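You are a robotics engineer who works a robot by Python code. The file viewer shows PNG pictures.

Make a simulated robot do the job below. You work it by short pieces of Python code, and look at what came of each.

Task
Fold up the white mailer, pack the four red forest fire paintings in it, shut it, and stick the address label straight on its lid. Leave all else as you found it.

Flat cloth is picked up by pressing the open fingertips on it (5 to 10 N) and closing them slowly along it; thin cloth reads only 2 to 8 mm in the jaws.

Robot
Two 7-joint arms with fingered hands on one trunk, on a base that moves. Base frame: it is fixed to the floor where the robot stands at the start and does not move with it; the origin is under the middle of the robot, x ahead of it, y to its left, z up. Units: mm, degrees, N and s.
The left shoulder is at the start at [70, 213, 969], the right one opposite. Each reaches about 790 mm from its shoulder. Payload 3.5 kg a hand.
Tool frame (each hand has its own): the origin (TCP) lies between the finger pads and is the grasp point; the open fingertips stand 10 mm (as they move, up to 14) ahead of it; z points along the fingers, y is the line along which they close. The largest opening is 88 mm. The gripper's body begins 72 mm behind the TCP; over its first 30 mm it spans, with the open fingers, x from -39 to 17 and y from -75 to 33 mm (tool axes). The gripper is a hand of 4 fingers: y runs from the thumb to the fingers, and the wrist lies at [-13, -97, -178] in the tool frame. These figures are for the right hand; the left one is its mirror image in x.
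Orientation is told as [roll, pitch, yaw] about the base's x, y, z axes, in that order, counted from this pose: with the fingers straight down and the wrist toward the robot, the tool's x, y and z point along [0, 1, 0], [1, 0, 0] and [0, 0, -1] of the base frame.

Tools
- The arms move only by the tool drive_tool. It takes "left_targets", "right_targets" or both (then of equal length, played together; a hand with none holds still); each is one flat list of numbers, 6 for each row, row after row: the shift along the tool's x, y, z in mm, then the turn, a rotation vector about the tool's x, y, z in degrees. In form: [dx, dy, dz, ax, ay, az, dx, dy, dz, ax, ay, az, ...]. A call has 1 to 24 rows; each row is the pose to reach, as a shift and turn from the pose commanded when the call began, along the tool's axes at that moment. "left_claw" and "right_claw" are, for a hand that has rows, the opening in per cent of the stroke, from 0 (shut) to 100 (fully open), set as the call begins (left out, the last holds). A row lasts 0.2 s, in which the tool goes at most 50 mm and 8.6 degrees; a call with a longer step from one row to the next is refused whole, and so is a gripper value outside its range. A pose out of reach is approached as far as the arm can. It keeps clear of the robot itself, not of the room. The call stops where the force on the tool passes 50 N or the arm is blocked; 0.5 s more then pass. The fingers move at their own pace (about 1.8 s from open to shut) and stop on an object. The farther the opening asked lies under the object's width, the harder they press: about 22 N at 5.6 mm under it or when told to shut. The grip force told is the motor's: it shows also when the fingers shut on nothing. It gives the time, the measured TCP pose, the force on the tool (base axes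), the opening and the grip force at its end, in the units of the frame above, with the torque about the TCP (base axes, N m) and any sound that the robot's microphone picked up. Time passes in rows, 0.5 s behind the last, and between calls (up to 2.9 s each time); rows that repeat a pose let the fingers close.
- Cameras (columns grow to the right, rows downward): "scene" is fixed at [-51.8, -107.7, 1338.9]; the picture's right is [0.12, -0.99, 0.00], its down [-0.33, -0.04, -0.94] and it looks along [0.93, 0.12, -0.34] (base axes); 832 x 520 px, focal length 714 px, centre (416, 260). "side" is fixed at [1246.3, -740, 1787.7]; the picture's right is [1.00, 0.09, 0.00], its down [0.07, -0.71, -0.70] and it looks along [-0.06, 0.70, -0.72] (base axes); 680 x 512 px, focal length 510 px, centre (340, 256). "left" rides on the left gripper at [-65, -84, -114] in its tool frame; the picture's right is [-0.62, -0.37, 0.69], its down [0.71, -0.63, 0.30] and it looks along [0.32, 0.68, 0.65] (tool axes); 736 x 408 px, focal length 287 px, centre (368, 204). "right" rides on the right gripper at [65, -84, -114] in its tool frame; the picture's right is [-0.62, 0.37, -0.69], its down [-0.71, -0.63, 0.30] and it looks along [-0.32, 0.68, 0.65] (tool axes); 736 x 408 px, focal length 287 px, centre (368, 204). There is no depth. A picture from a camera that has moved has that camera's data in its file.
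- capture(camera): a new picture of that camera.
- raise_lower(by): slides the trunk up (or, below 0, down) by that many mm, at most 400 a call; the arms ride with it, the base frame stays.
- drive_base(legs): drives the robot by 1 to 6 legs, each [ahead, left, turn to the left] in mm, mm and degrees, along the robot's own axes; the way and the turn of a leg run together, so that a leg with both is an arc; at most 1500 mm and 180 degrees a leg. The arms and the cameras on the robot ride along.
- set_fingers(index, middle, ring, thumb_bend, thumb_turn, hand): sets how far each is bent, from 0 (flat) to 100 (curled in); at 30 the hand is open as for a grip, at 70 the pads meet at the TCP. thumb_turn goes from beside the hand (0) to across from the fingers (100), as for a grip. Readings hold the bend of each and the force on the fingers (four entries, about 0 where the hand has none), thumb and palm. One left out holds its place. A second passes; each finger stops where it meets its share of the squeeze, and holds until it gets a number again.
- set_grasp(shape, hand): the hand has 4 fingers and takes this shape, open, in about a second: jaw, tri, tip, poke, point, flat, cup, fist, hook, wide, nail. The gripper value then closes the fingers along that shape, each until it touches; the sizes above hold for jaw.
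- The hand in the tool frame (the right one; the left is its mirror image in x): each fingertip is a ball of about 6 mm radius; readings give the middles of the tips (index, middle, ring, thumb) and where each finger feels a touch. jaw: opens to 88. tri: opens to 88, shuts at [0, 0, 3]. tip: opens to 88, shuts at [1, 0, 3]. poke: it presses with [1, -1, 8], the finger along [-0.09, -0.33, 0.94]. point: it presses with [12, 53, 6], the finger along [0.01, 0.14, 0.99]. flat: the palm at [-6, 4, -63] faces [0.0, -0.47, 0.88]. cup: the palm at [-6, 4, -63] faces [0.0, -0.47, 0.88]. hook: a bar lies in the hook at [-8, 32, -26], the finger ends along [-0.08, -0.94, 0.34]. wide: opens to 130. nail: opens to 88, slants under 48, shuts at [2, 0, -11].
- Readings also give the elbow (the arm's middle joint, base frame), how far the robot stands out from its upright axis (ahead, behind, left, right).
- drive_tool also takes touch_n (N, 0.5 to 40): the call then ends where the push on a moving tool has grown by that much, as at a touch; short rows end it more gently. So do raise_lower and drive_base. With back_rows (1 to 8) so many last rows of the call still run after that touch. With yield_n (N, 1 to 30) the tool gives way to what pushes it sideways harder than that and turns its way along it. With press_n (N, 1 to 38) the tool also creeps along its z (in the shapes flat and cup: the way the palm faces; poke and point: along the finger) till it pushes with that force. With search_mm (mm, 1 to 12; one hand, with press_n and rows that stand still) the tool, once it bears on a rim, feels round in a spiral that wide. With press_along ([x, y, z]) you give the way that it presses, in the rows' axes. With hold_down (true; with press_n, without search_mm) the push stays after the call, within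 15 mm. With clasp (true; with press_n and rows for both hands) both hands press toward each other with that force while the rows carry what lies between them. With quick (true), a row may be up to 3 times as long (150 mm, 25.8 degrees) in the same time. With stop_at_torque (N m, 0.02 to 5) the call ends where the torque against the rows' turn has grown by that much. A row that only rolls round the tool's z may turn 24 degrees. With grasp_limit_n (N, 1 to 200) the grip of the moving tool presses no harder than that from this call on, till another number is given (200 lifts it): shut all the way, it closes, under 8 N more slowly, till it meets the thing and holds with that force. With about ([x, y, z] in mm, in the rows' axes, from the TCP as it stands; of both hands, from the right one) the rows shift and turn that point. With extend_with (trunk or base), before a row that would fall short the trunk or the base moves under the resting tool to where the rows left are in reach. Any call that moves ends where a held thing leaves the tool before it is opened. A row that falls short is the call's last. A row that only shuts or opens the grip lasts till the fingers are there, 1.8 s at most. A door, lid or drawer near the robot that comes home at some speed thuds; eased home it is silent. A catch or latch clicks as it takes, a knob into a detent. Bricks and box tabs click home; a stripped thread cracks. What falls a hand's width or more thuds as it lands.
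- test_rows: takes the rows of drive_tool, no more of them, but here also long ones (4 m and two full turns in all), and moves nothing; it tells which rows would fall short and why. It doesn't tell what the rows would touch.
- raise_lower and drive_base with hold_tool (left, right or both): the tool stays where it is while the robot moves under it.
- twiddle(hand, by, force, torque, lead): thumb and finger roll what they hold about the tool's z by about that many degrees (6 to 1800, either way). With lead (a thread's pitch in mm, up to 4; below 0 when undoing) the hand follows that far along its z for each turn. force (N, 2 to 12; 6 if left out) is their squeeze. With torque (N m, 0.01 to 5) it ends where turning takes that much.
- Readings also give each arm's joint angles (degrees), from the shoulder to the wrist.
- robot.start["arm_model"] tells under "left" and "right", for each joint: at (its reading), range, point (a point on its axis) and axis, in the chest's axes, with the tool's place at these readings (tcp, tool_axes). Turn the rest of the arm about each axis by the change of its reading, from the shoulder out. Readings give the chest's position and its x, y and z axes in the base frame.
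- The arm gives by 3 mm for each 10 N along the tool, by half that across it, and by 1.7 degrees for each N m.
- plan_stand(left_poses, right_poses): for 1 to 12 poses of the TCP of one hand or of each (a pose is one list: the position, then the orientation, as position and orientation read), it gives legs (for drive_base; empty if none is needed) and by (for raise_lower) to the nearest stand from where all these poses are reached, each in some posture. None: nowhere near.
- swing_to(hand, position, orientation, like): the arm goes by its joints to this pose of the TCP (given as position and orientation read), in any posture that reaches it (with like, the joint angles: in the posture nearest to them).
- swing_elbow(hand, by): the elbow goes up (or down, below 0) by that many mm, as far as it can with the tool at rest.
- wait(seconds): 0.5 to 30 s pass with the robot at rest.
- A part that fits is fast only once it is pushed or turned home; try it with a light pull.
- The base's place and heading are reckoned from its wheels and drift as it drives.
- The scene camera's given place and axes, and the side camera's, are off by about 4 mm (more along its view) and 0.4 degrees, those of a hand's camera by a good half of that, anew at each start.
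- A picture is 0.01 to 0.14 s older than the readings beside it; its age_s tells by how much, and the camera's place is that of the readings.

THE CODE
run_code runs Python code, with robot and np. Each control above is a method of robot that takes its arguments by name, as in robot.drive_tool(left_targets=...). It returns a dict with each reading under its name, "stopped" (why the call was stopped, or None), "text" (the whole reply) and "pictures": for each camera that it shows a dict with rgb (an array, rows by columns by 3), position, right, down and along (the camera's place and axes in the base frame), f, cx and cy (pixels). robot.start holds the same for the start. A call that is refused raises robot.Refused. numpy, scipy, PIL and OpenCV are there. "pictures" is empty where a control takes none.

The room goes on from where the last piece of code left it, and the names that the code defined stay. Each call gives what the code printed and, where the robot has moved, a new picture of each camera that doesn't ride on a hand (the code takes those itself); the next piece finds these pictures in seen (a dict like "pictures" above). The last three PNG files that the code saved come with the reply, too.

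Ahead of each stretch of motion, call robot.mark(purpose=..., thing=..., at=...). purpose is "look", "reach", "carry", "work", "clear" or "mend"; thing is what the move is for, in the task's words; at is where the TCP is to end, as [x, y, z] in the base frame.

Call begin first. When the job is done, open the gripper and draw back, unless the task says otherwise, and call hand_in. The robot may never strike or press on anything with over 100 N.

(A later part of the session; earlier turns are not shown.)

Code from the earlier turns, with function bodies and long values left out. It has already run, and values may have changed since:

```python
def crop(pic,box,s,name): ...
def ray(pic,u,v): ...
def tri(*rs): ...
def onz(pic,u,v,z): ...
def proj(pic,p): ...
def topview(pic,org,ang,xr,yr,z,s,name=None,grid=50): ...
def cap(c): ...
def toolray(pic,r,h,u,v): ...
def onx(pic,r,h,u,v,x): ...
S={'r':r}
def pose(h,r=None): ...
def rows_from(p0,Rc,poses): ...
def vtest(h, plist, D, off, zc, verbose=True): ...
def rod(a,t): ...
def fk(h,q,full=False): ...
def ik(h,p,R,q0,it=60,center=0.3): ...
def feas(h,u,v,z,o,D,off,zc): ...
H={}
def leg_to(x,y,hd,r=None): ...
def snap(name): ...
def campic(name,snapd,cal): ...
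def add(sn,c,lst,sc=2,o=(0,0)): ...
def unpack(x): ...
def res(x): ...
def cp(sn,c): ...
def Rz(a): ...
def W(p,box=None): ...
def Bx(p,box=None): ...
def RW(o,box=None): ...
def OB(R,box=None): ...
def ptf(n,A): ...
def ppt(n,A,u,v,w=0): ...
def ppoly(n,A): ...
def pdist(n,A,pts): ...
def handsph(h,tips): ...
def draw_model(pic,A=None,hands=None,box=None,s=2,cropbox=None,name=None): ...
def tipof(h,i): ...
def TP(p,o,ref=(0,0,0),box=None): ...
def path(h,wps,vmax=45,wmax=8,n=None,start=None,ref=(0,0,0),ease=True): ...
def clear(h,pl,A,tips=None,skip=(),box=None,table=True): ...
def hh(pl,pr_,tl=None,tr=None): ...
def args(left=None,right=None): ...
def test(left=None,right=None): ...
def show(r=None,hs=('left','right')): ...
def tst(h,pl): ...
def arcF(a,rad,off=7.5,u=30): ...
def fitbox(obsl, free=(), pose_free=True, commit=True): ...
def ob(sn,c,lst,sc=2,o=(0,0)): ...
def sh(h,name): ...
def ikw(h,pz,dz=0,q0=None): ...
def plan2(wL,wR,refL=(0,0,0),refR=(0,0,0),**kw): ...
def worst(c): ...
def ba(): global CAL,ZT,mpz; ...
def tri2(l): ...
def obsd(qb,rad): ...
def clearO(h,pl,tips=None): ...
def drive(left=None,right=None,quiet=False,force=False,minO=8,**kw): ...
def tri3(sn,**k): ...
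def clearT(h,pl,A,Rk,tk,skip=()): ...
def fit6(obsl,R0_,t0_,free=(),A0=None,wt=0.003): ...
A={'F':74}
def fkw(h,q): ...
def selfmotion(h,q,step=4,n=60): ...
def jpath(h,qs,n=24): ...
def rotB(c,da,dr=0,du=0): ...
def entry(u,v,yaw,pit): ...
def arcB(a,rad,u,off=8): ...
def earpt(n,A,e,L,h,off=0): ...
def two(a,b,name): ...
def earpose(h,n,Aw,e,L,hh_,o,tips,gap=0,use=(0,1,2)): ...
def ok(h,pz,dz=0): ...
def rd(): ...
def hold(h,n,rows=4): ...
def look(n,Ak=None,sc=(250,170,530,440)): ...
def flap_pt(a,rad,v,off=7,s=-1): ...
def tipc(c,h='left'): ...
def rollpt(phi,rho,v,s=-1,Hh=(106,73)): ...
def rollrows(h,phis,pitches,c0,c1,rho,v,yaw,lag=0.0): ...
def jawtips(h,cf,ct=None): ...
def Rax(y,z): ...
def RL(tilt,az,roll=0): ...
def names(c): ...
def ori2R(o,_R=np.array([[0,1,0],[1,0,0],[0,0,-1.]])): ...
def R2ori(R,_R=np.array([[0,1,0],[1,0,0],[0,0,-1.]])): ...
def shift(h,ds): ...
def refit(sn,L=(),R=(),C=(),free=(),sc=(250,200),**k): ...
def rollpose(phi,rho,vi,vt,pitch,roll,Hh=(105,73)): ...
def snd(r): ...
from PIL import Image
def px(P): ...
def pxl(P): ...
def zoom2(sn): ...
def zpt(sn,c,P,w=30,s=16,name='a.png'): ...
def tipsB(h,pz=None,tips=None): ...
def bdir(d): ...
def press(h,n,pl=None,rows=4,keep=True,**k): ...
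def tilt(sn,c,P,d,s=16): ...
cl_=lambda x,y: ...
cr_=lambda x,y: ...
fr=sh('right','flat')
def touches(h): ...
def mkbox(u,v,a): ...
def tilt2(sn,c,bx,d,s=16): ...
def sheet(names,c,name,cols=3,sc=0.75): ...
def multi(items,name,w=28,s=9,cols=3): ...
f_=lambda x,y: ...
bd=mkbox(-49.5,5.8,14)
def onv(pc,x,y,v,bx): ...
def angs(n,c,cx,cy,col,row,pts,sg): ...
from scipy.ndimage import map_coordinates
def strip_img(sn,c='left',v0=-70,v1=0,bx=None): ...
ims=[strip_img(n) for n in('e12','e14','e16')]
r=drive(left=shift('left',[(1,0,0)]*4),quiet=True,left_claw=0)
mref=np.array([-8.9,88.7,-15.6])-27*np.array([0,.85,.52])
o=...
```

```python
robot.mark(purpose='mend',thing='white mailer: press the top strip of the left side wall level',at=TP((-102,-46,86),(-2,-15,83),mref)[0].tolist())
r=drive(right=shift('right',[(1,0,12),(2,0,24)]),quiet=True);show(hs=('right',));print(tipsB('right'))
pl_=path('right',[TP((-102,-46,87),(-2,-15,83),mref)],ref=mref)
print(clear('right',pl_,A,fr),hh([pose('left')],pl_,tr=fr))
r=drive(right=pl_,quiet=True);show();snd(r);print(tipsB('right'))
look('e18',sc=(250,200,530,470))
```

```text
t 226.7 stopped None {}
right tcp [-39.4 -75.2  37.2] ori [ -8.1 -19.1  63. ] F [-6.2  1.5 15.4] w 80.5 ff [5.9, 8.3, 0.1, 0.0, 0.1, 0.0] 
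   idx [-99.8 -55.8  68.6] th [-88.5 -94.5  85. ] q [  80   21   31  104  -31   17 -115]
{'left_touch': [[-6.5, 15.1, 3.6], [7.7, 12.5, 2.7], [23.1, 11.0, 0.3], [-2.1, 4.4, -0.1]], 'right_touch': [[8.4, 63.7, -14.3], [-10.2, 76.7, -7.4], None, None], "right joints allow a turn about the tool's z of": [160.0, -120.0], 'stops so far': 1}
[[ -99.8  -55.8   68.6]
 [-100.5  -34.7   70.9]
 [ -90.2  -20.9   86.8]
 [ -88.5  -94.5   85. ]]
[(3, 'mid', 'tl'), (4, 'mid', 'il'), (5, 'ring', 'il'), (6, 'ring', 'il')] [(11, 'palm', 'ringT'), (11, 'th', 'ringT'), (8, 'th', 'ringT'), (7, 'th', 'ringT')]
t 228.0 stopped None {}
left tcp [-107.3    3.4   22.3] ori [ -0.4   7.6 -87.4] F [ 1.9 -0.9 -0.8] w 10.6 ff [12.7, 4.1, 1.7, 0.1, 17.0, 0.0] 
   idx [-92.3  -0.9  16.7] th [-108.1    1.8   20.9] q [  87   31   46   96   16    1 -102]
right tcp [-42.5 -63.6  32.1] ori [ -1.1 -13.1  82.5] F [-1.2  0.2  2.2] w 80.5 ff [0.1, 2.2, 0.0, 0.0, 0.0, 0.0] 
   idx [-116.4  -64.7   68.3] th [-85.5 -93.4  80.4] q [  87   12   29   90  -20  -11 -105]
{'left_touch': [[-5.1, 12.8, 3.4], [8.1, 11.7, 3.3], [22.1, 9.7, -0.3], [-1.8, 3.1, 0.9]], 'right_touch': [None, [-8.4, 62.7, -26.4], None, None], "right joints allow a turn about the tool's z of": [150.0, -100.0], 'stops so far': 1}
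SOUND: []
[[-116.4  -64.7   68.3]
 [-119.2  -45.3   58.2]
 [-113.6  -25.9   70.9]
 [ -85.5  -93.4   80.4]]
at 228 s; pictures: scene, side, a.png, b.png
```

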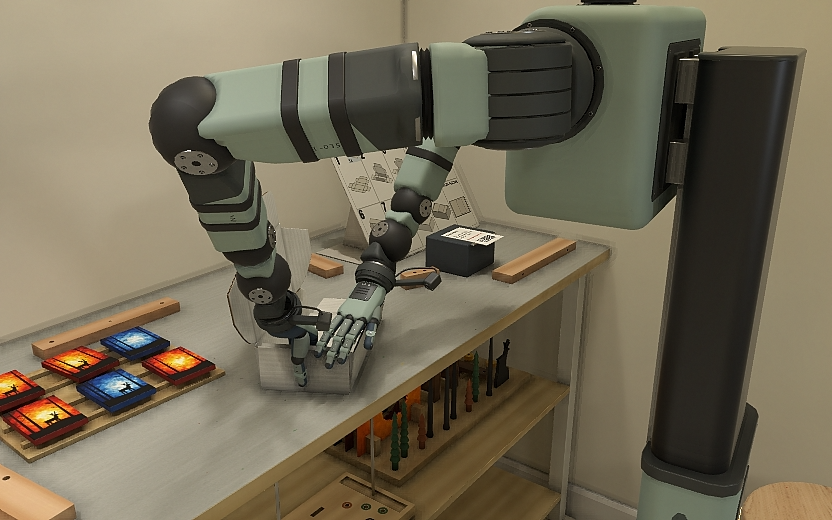

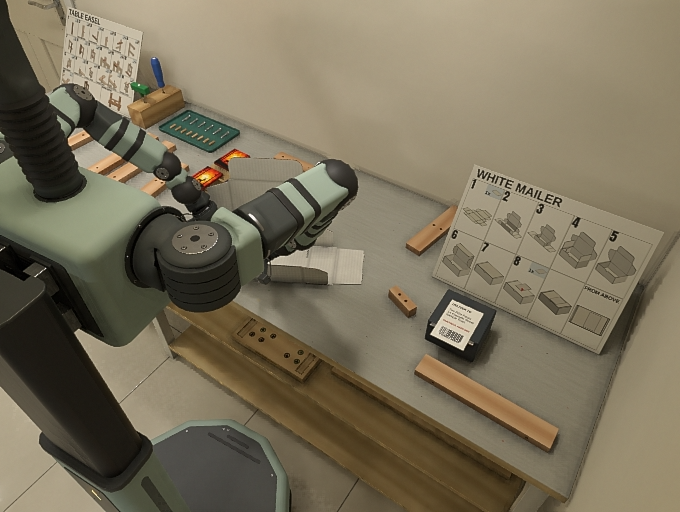

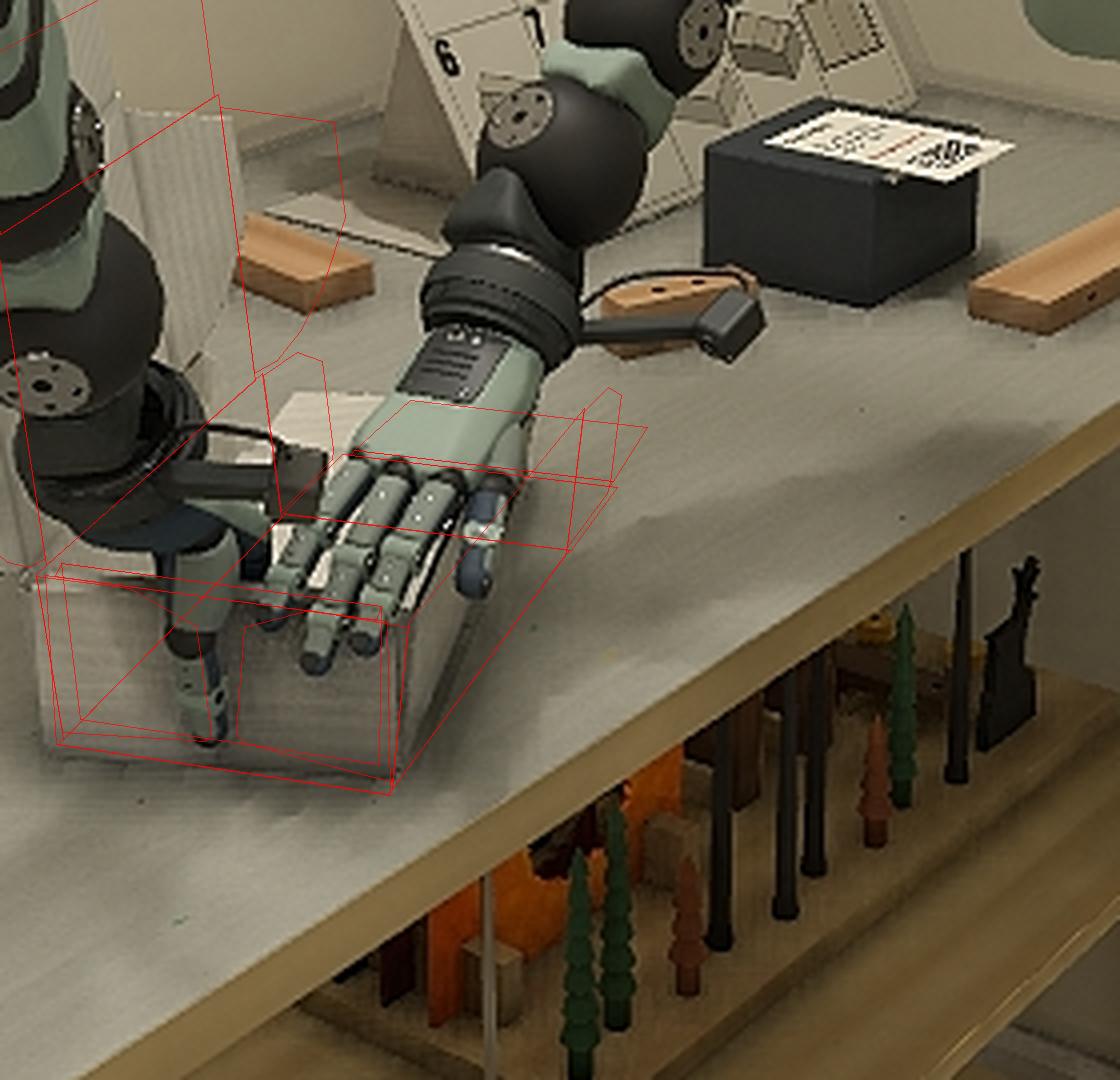

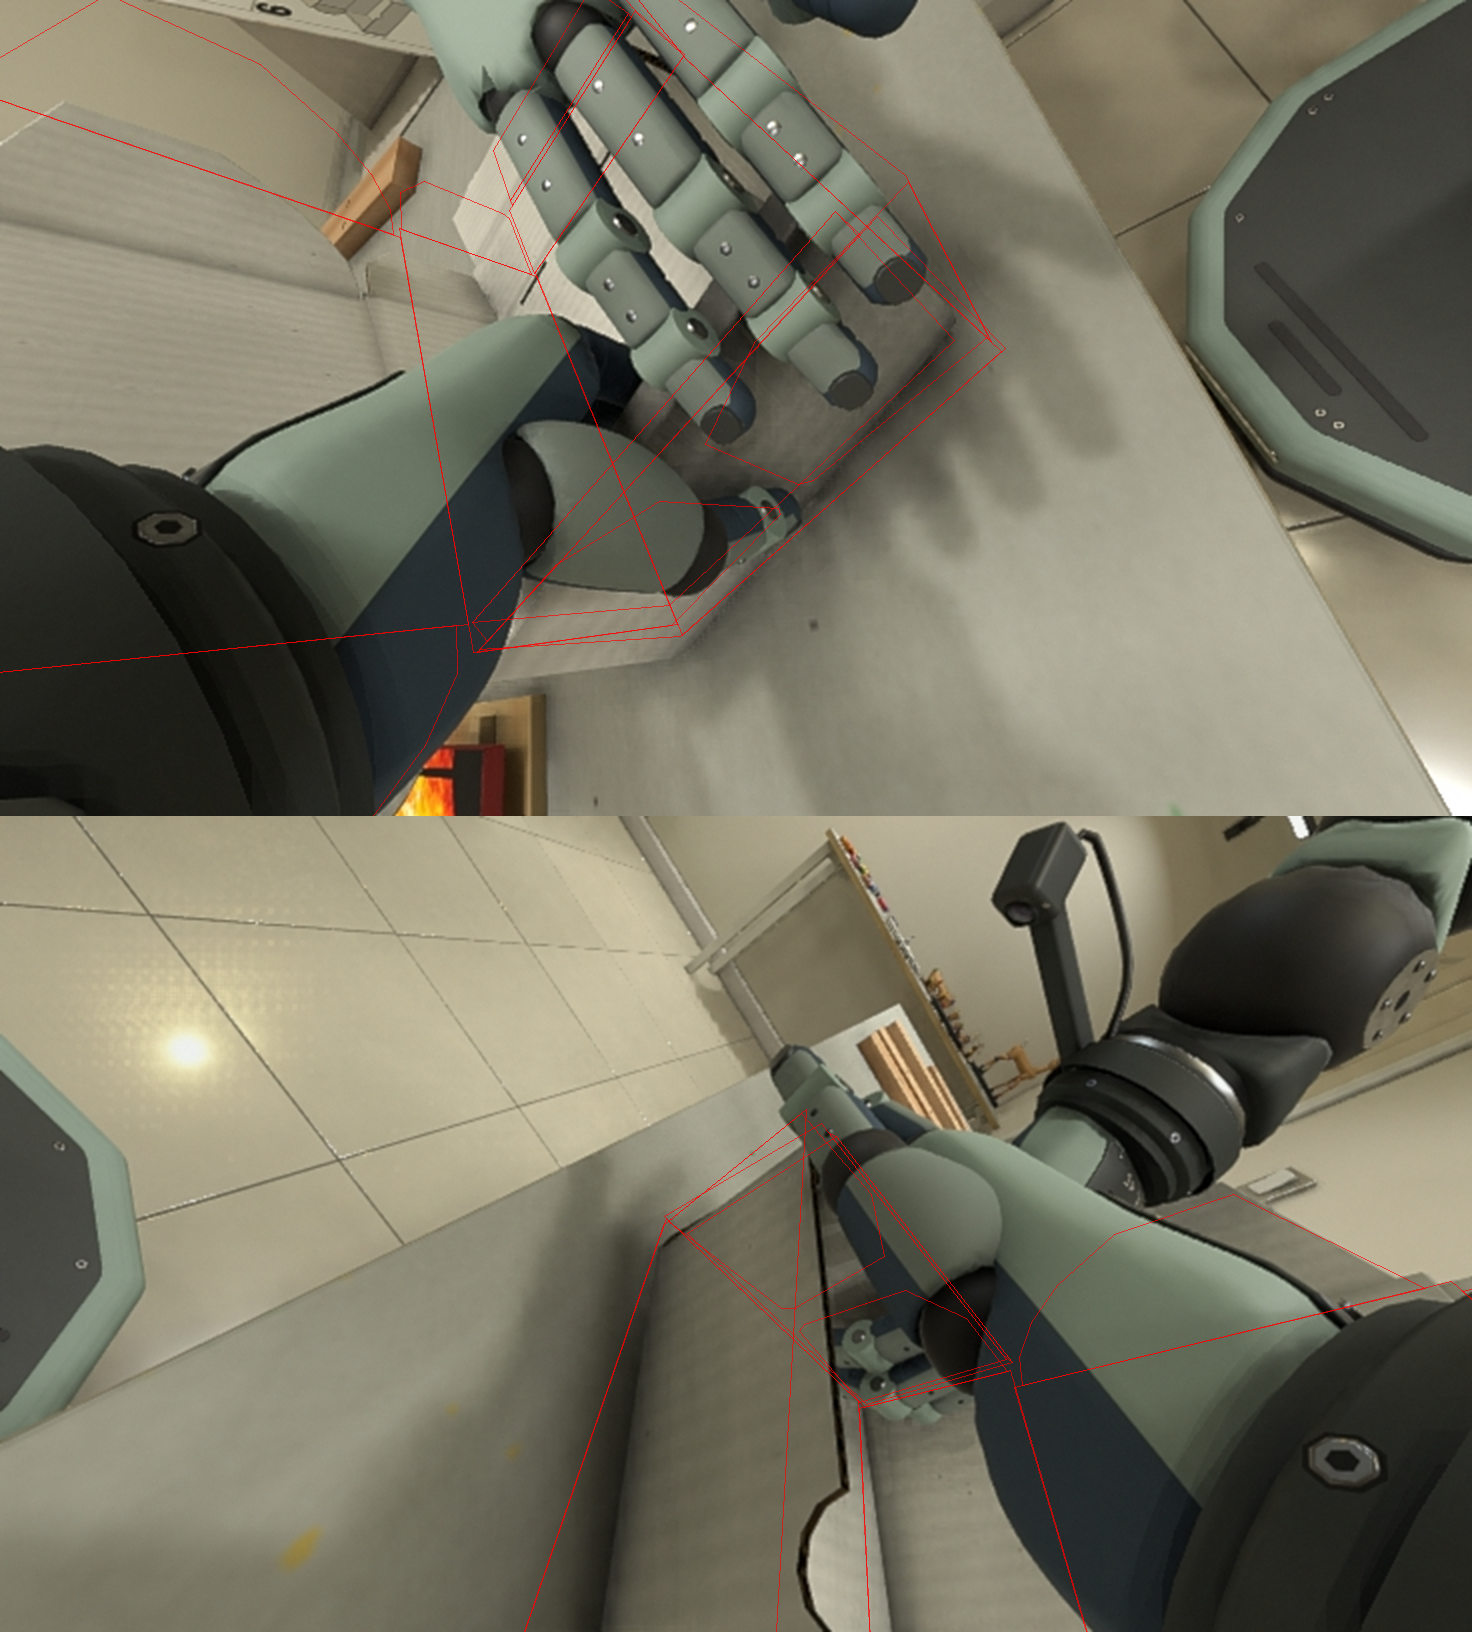

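```python
S['r']=r=robot.wait(seconds=1.0);snap('e19')
refit('e19',L=[('ol',-109,-68,955,320),('ol',-109,68,668,660),('ir',250.5,61,453,218)],R=[('ol',-109,-68,662,1246)],C=[('ol',-109,-68,397,780),('ol',-109,68,45,758),('ir',250.5,61,293,393)],free=())
show();print(touches('right'),touches('left'),tipsB('right'))
```

```text
box in BOX0 [-134.9   47.3    0. ] 25.3 {} res [ 0.3  0.7  7.3 -2.6  0.7  1.8  0.5  0.3 -0.2 -1.4 -0.3 -1.7  0.4  0.2]
t 229.0 stopped None {}
left tcp [-111.     1.2   22.1] ori [ -0.4   7.6 -96.2] F [0.8 0.5 1.1] w 10.6 ff [12.6, 4.2, 1.8, 0.1, 17.6, 0.0] 
   idx [-96.8  -5.3  16.5] th [-111.9    0.4   21.7] q [  87   31   46   96   16    1 -102]
right tcp [-55.8 -74.7  30.8] ori [ -0.9 -12.7  73.5] F [-0.3  0.2  1.6] w 80.5 ff [0.1, 0.7, 0.0, 0.0, 0.1, 0.0] 
   idx [-130.3  -64.2   68.9] th [-103.1  -97.2   79. ] q [  87   12   29   90  -19  -11 -105]
{'left_mean force': [0.97, -0.1, 1.01], 'left_touch': [[-4.6, 13.0, 3.4], [8.0, 12.2, 3.1], [22.1, 10.1, 0.0], [-1.4, 3.2, 0.7]], 'right_mean force': [-0.16, 0.19, 1.09], 'right_touch': [None, [-10.5, 62.6, -29.1], None, None], 'stops so far': 1}
[None, [-105.3, -49.6, 73.1], None, None] [[-99.1, -4.7, 17.0], [-98.5, 7.9, 17.3], [-98.7, 22.1, 20.6], [-108.1, -0.5, 21.0]] [[-130.3  -64.2   68.9]
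 [-133.7  -42.8   66. ]
 [-120.4  -26.3   69. ]
 [-103.1  -97.2   79. ]]
at 229 s; pictures: scene, side, a.png, b.png
```

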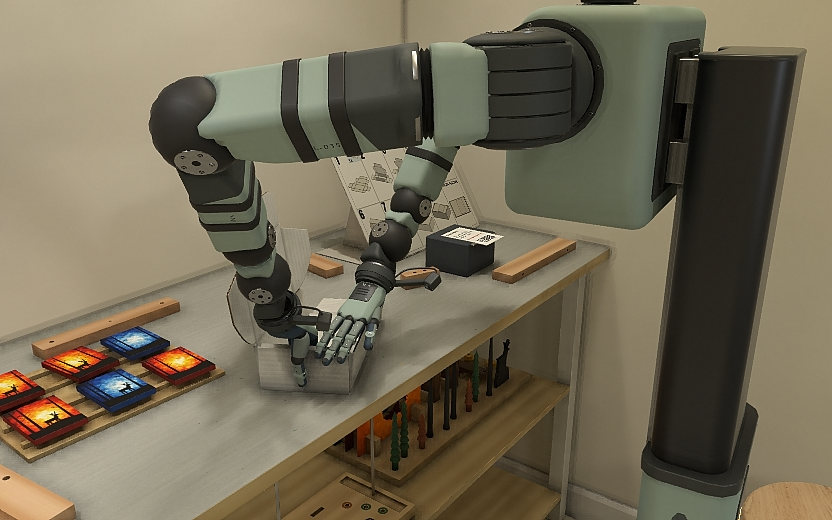

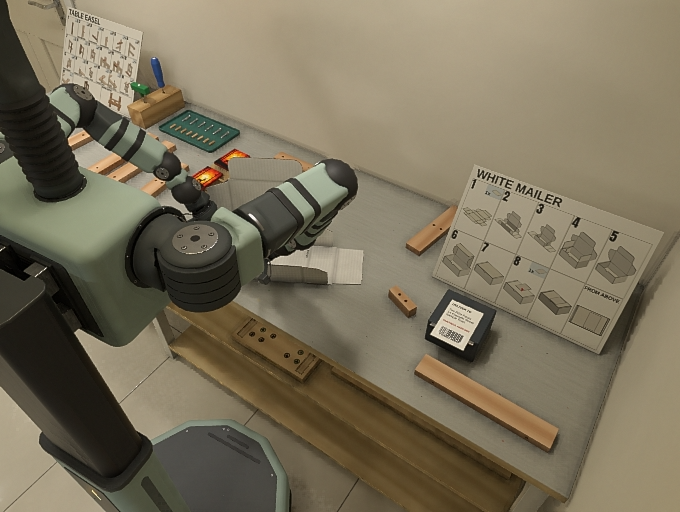

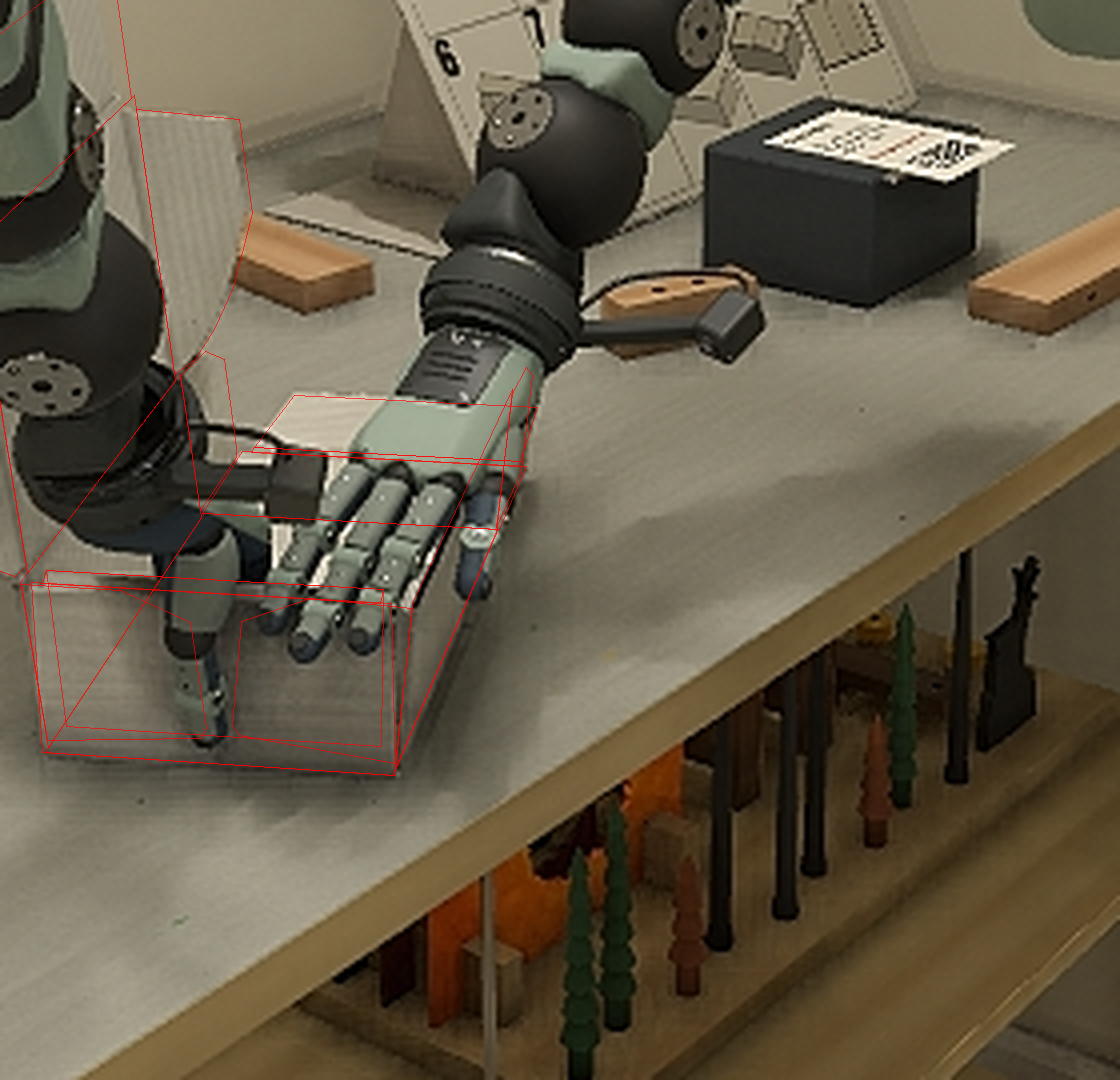

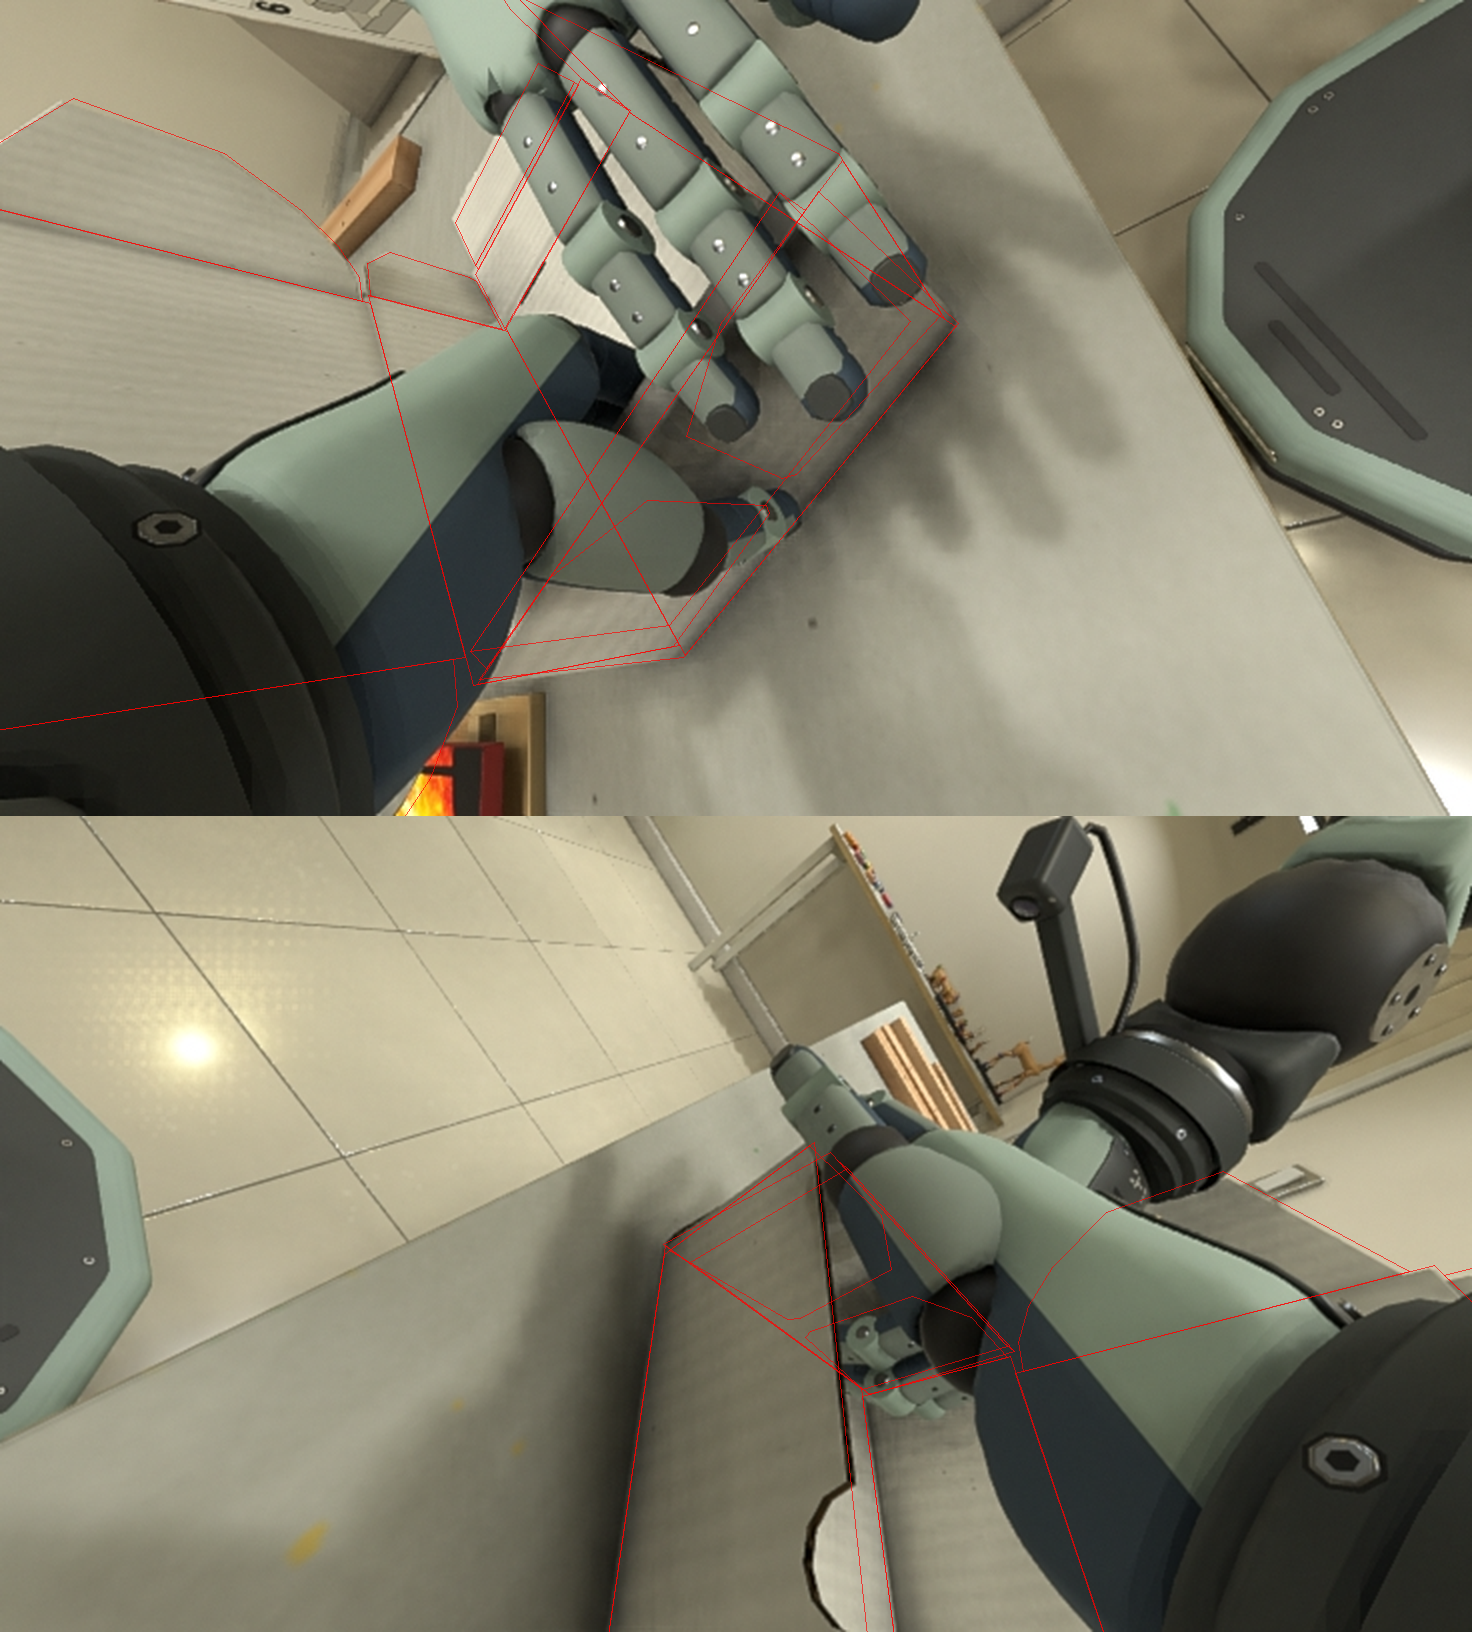

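```python
robot.mark(purpose='work',thing='white mailer: press the left side wall tabs home',at=W([-56,-75,25]).tolist())
p_,R_=pose('right');tt=np.array([-9.5,62.6,-29.1])
pl_=path('right',[TP(Bx(p_+R_@tt),(0,-17,76),tt)],n=2,ref=tt);pl_+=[pl_[-1]]*3
r=press('right',36,pl_);show(hs=('right',));snd(r);print(touches('right'))
r=drive(left=shift('left',[(0,0,1)]*3),quiet=True,left_claw=22);show();snd(r);print(touches('right'),touches('left'))
look('e20',sc=(250,200,530,470))
im=strip_img('e20');Image.fromarray(im).resize((im.shape[1]*2,im.shape[0]*2)).save('c.png')
```

```text
t 230.5 stopped None {}
right tcp [-63.5 -69.9  14. ] ori [ -1.4 -20.6  76.8] F [ 1.8 -3.  25.6] w 0.0 ff [5.5, 5.1, 14.5, 0.1, 0.0, 0.0] 
   idx [-132.8  -64.7   65.2] th [-102.9  -97.    66.8] q [  78   12   30   79  -27  -21 -108]
{'left_mean force': [-0.21, 2.03, 0.7], 'left_touch': [[-4.1, 13.2, 3.4], [8.5, 11.0, 3.0], [22.0, 9.6, 1.2], [-0.4, 3.3, 1.3]], 'right_mean force': [1.86, -2.11, 20.31], 'right_still pressing with': 36, 'right_touch': [[10.9, 63.0, -36.3], [-8.7, 62.7, -40.2], [-27.4, 65.6, -38.8], None], "right joints allow a turn about the tool's z of": [170.0, -100.0], 'stops so far': 1}
SOUND: []
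[[-111.3, -70.8, 69.8], [-105.1, -52.3, 73.8], [-103.8, -33.3, 74.0], None]
t 231.6 stopped None {}
left tcp [-112.4   -0.7   21.4] ori [ -0.2   7.9 -96.1] F [-0.3  1.1  0. ] w 18.7 ff [0.1, 0.0, 0.0, 0.0, 0.0, 0.0] 
   idx [-91.8  -7.1  15.3] th [-118.2    0.2   20.3] q [  87   31   46   95   16    0 -102]
right tcp [-65.4 -68.7  15.3] ori [ -2.2 -21.7  77.3] F [ 1.3 -3.4 36.2] w 80.7 ff [7.2, 9.2, 18.4, 0.0, 0.0, 0.0] 
   idx [-133.5  -64.1   63.3] th [-103.8  -96.8   68.2] q [  78   12   31   78  -28  -22 -108]
{'left_mean force': [0.18, 0.83, -0.4], 'right_mean force': [0.7, -3.53, 34.11], 'right_still pressing with': 36, 'right_touch': [[9.2, 60.4, -35.2], [-8.8, 59.8, -39.7], [-27.1, 64.0, -36.5], None], "left joints allow a turn about the tool's z of": [130.0, -80.0], 'stops so far': 1}
SOUND: []
[[-109.9, -69.5, 69.9], [-103.6, -52.7, 74.5], [-104.2, -33.6, 73.8], None] []
at 232 s; pictures: scene, side, a.png, b.png, c.png
```

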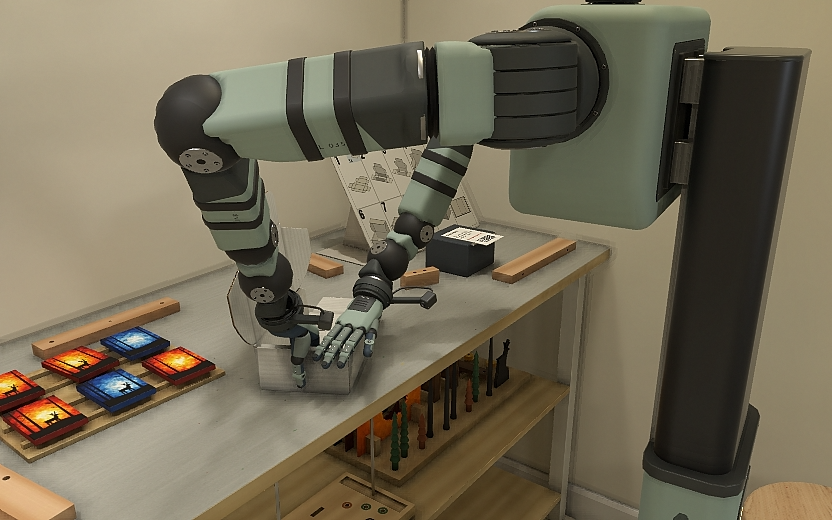

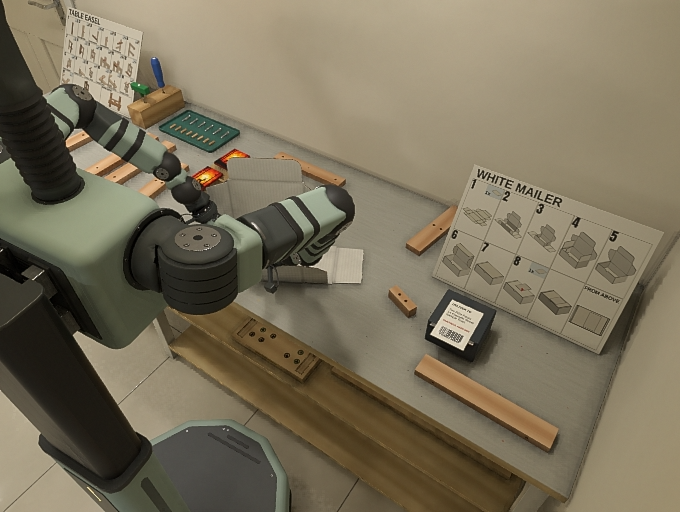

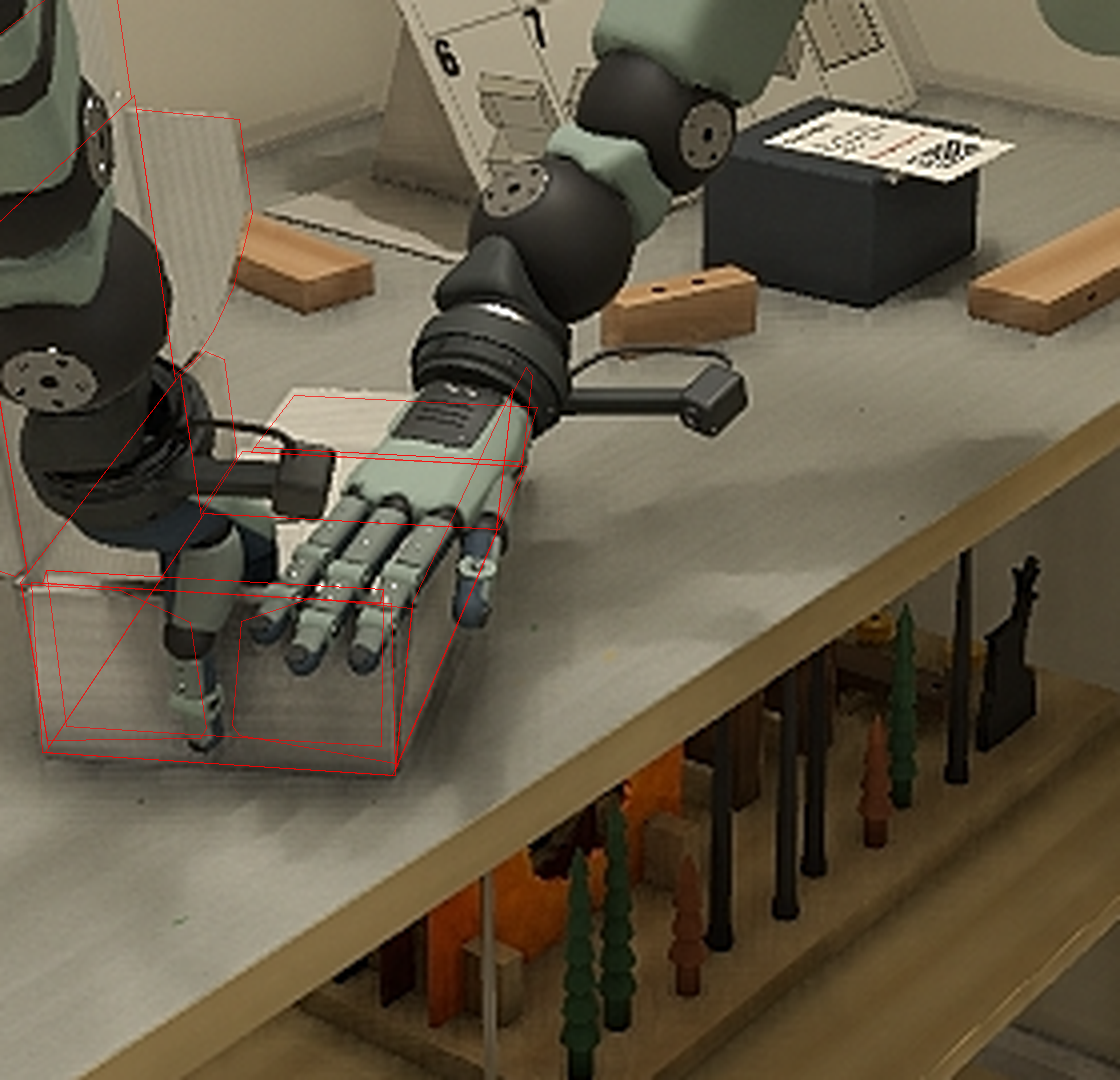

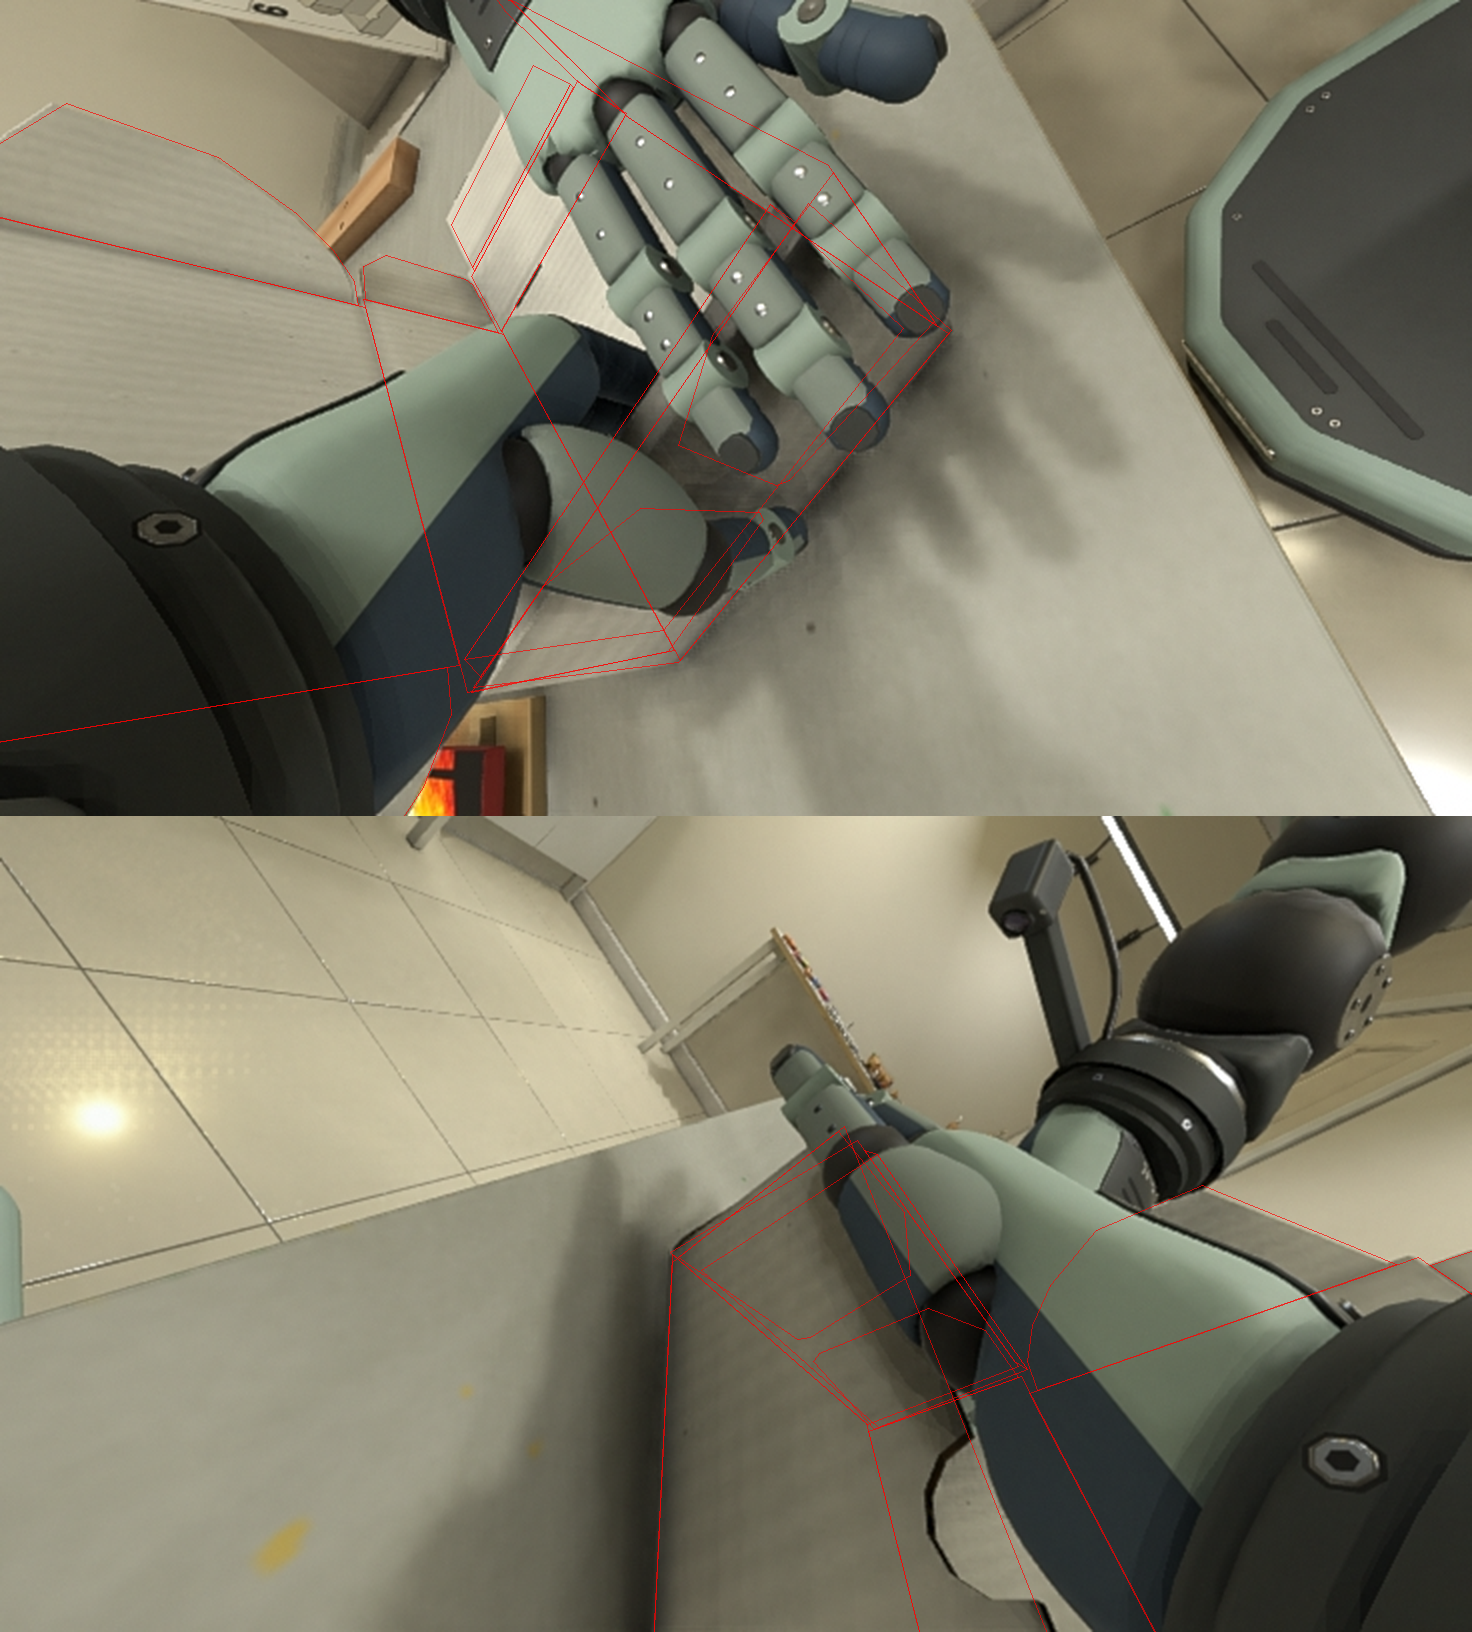

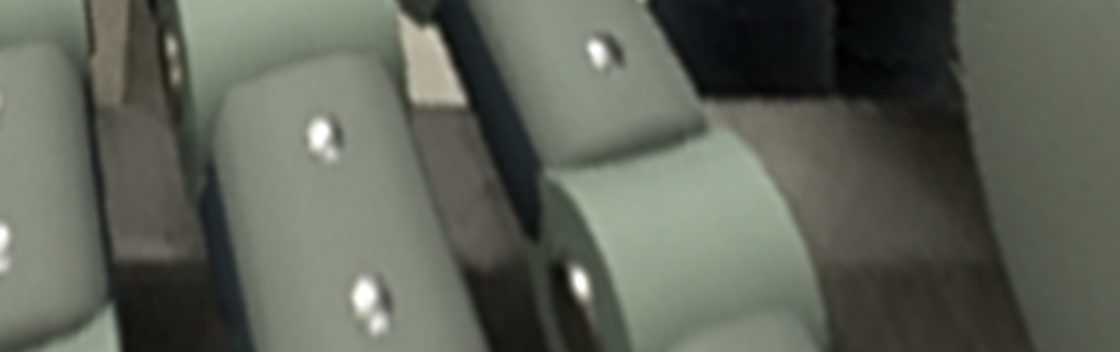

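```python
p_,R_=pose('left');pl_=path('left',[TP((-108,0,20),(0,2,-91))],n=2);pl_+=[pl_[-1]]*2
r=drive(left=pl_,quiet=True,left_claw=0);show();snd(r);print(touches('right'),touches('left'));print(r['text'][-600:])
snap('e21');im=strip_img('e21');Image.fromarray(im).resize((im.shape[1]*2,im.shape[0]*2)).save('c.png')
```

```text
t 232.9 stopped None {}
left tcp [-109.7    0.7   21.1] ori [  0.1   1.9 -91.1] F [-1.4 -1.2  0.1] w 6.4 ff [6.2, 3.4, 0.8, 0.0, 11.8, 0.0] 
   idx [-98.   -4.5  18.1] th [-114.8    1.1   19.8] q [  84   35   46   97    9    3 -103]
right tcp [-66.2 -66.2  15.6] ori [ -2.4 -21.8  77.4] F [ 1.4 -3.  37.2] w 0.0 ff [7.0, 9.4, 19.3, 0.0, 0.0, 0.0] 
   idx [-134.8  -61.6   64. ] th [-104.6  -94.6   68.5] q [  78   12   31   78  -28  -22 -108]
{'left_mean force': [-0.46, -0.12, 0.52], 'left_touch': [[-5.6, 8.1, 3.2], [9.0, 8.5, 3.1], [23.3, 7.2, 0.1], [0.2, -1.1, 2.3]], 'right_mean force': [0.2, -2.76, 36.84], 'right_still pressing with': 36, 'right_touch': [[9.1, 60.0, -33.8], [-9.0, 58.1, -37.6], [-27.1, 65.3, -33.0], None], "left joints allow a turn about the tool's z of": [130.0, -80.0], 'stops so far': 1}
SOUND: []
[[-110.8, -67.1, 68.8], [-103.5, -50.3, 72.4], [-107.4, -30.7, 71.5], None] [[-101.8, -5.0, 17.6], [-101.1, 9.5, 17.7], [-102.0, 23.9, 20.8], [-110.8, 0.9, 18.8]]
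, 81.1, -20.2], [-8.7, 91.0, -19.2], [-26.9, 82.4, -20.0], [34.4, 48.7, -39.0]]
right_touch: [[9.1, 60.0, -33.8], [-9.0, 58.1, -37.6], [-27.1, 65.3, -33.0], -]
right_joint angles: [77.6, 12.0, 30.7, 77.8, -28.1, -21.7, -108.2]
right_elbow: [1164.6, -71.4, 1183.4]
left joints allow a turn about the tool's z of: [130.0, -80.0]
trunk travel left (down, up): [-834.0, 6.0]
robot x, y, heading: [775.2, -269.0, 64.0]
stands out: [479.0, 265.0, 443.0, 332.0]
chest position: [779.3, -271.6, 1271.2]
chest axes: [[0.4397, 0.8981, 0.0006], [-0.8981, 0.4397, 0.0005], [0.0002, -0.0007, 1.0]]
stops so far: 1
at 233 s; pictures: scene, side, c.png
```

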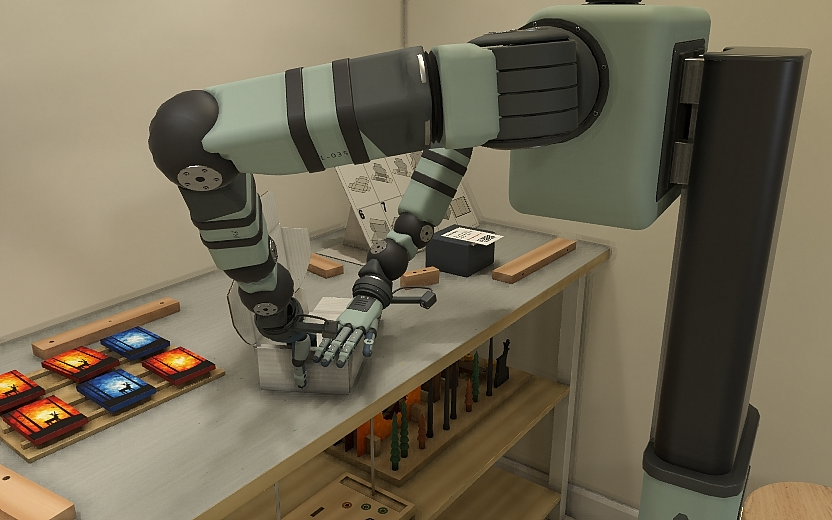

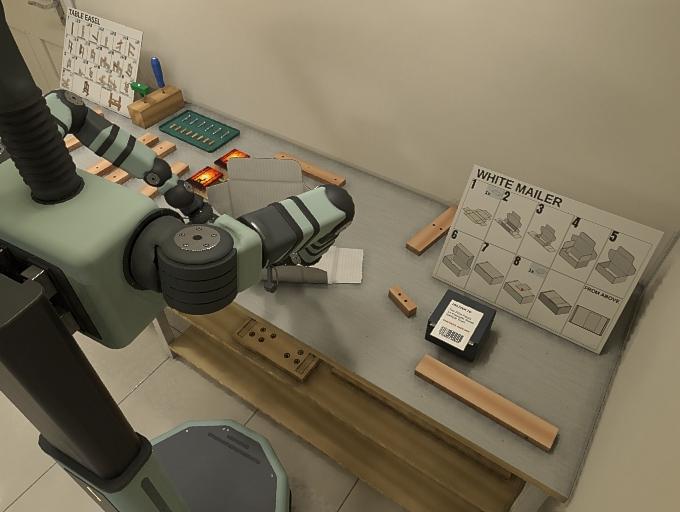

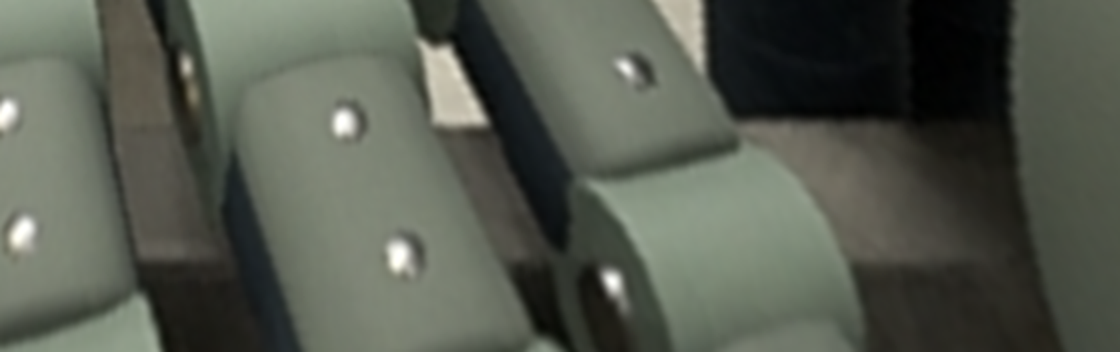

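```python
S['r']=r=robot.wait(seconds=0.6);show();snd(r);print(touches('right'),touches('left'));print([k for k in r.keys()])
look('e22',sc=(250,200,530,470))
```

```text
t 233.5 stopped None {}
left tcp [-109.9    0.7   21.1] ori [  0.1   1.9 -91.3] F [-0.6 -1.1 -0.1] w 5.4 ff [11.3, 5.9, 2.2, 0.1, 20.3, 0.1] 
   idx [-99.8  -4.3  18.1] th [-115.     1.1   19.8] q [  84   35   46   97    9    3 -103]
right tcp [-65.7 -67.7  15.4] ori [ -2.4 -21.6  77.4] F [ 0.8 -2.2 35.1] w 80.5 ff [6.1, 4.4, 23.3, 0.0, 0.1, 0.0] 
   idx [-133.6  -63.6   62.9] th [-104.3  -96.    68.2] q [  78   12   31   78  -28  -22 -108]
{'left_mean force': [-0.82, -0.56, -0.07], 'left_touch': [[-5.9, 8.7, 3.0], [10.6, 7.7, 3.6], [23.4, 7.8, -0.5], [-0.8, -1.4, 1.7]], 'right_mean force': [0.76, -2.37, 35.98], 'right_still pressing with': 36, 'right_touch': [[8.6, 59.8, -34.6], [-8.9, 57.6, -38.8], [-27.2, 65.0, -34.8], None], 'stops so far': 1}
SOUND: []
[[-109.9, -68.2, 69.2], [-102.4, -52.1, 73.0], [-106.2, -32.3, 72.7], None] [[-101.4, -5.4, 17.8], [-102.0, 11.1, 17.2], [-101.5, 23.9, 21.3], [-111.3, -0.1, 19.4]]
['stopped', 'text', 'clock', 'left_position', 'left_orientation', 'left_contact_force', 'left_mean force', 'left_torque', 'left_width', 'left_gripper_force', 'left_shape', 'left_bend', 'left_finger forces', 'left_fingertips', 'left_touch', 'left_joint angles', 'left_elbow', 'right_position', 'right_orientation', 'right_contact_force', 'right_mean force', 'right_still pressing with', 'right_torque', 'right_width', 'right_gripper_force', 'right_shape', 'right_bend', 'right_finger forces', 'right_fingertips', 'right_touch', 'right_joint angles', 'right_elbow', 'trunk travel left (down, up)', 'robot x, y, heading', 'stands out', 'chest position', 'chest axes', 'stops so far', 'pictures']
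at 234 s; pictures: scene, side, a.png, b.png
```

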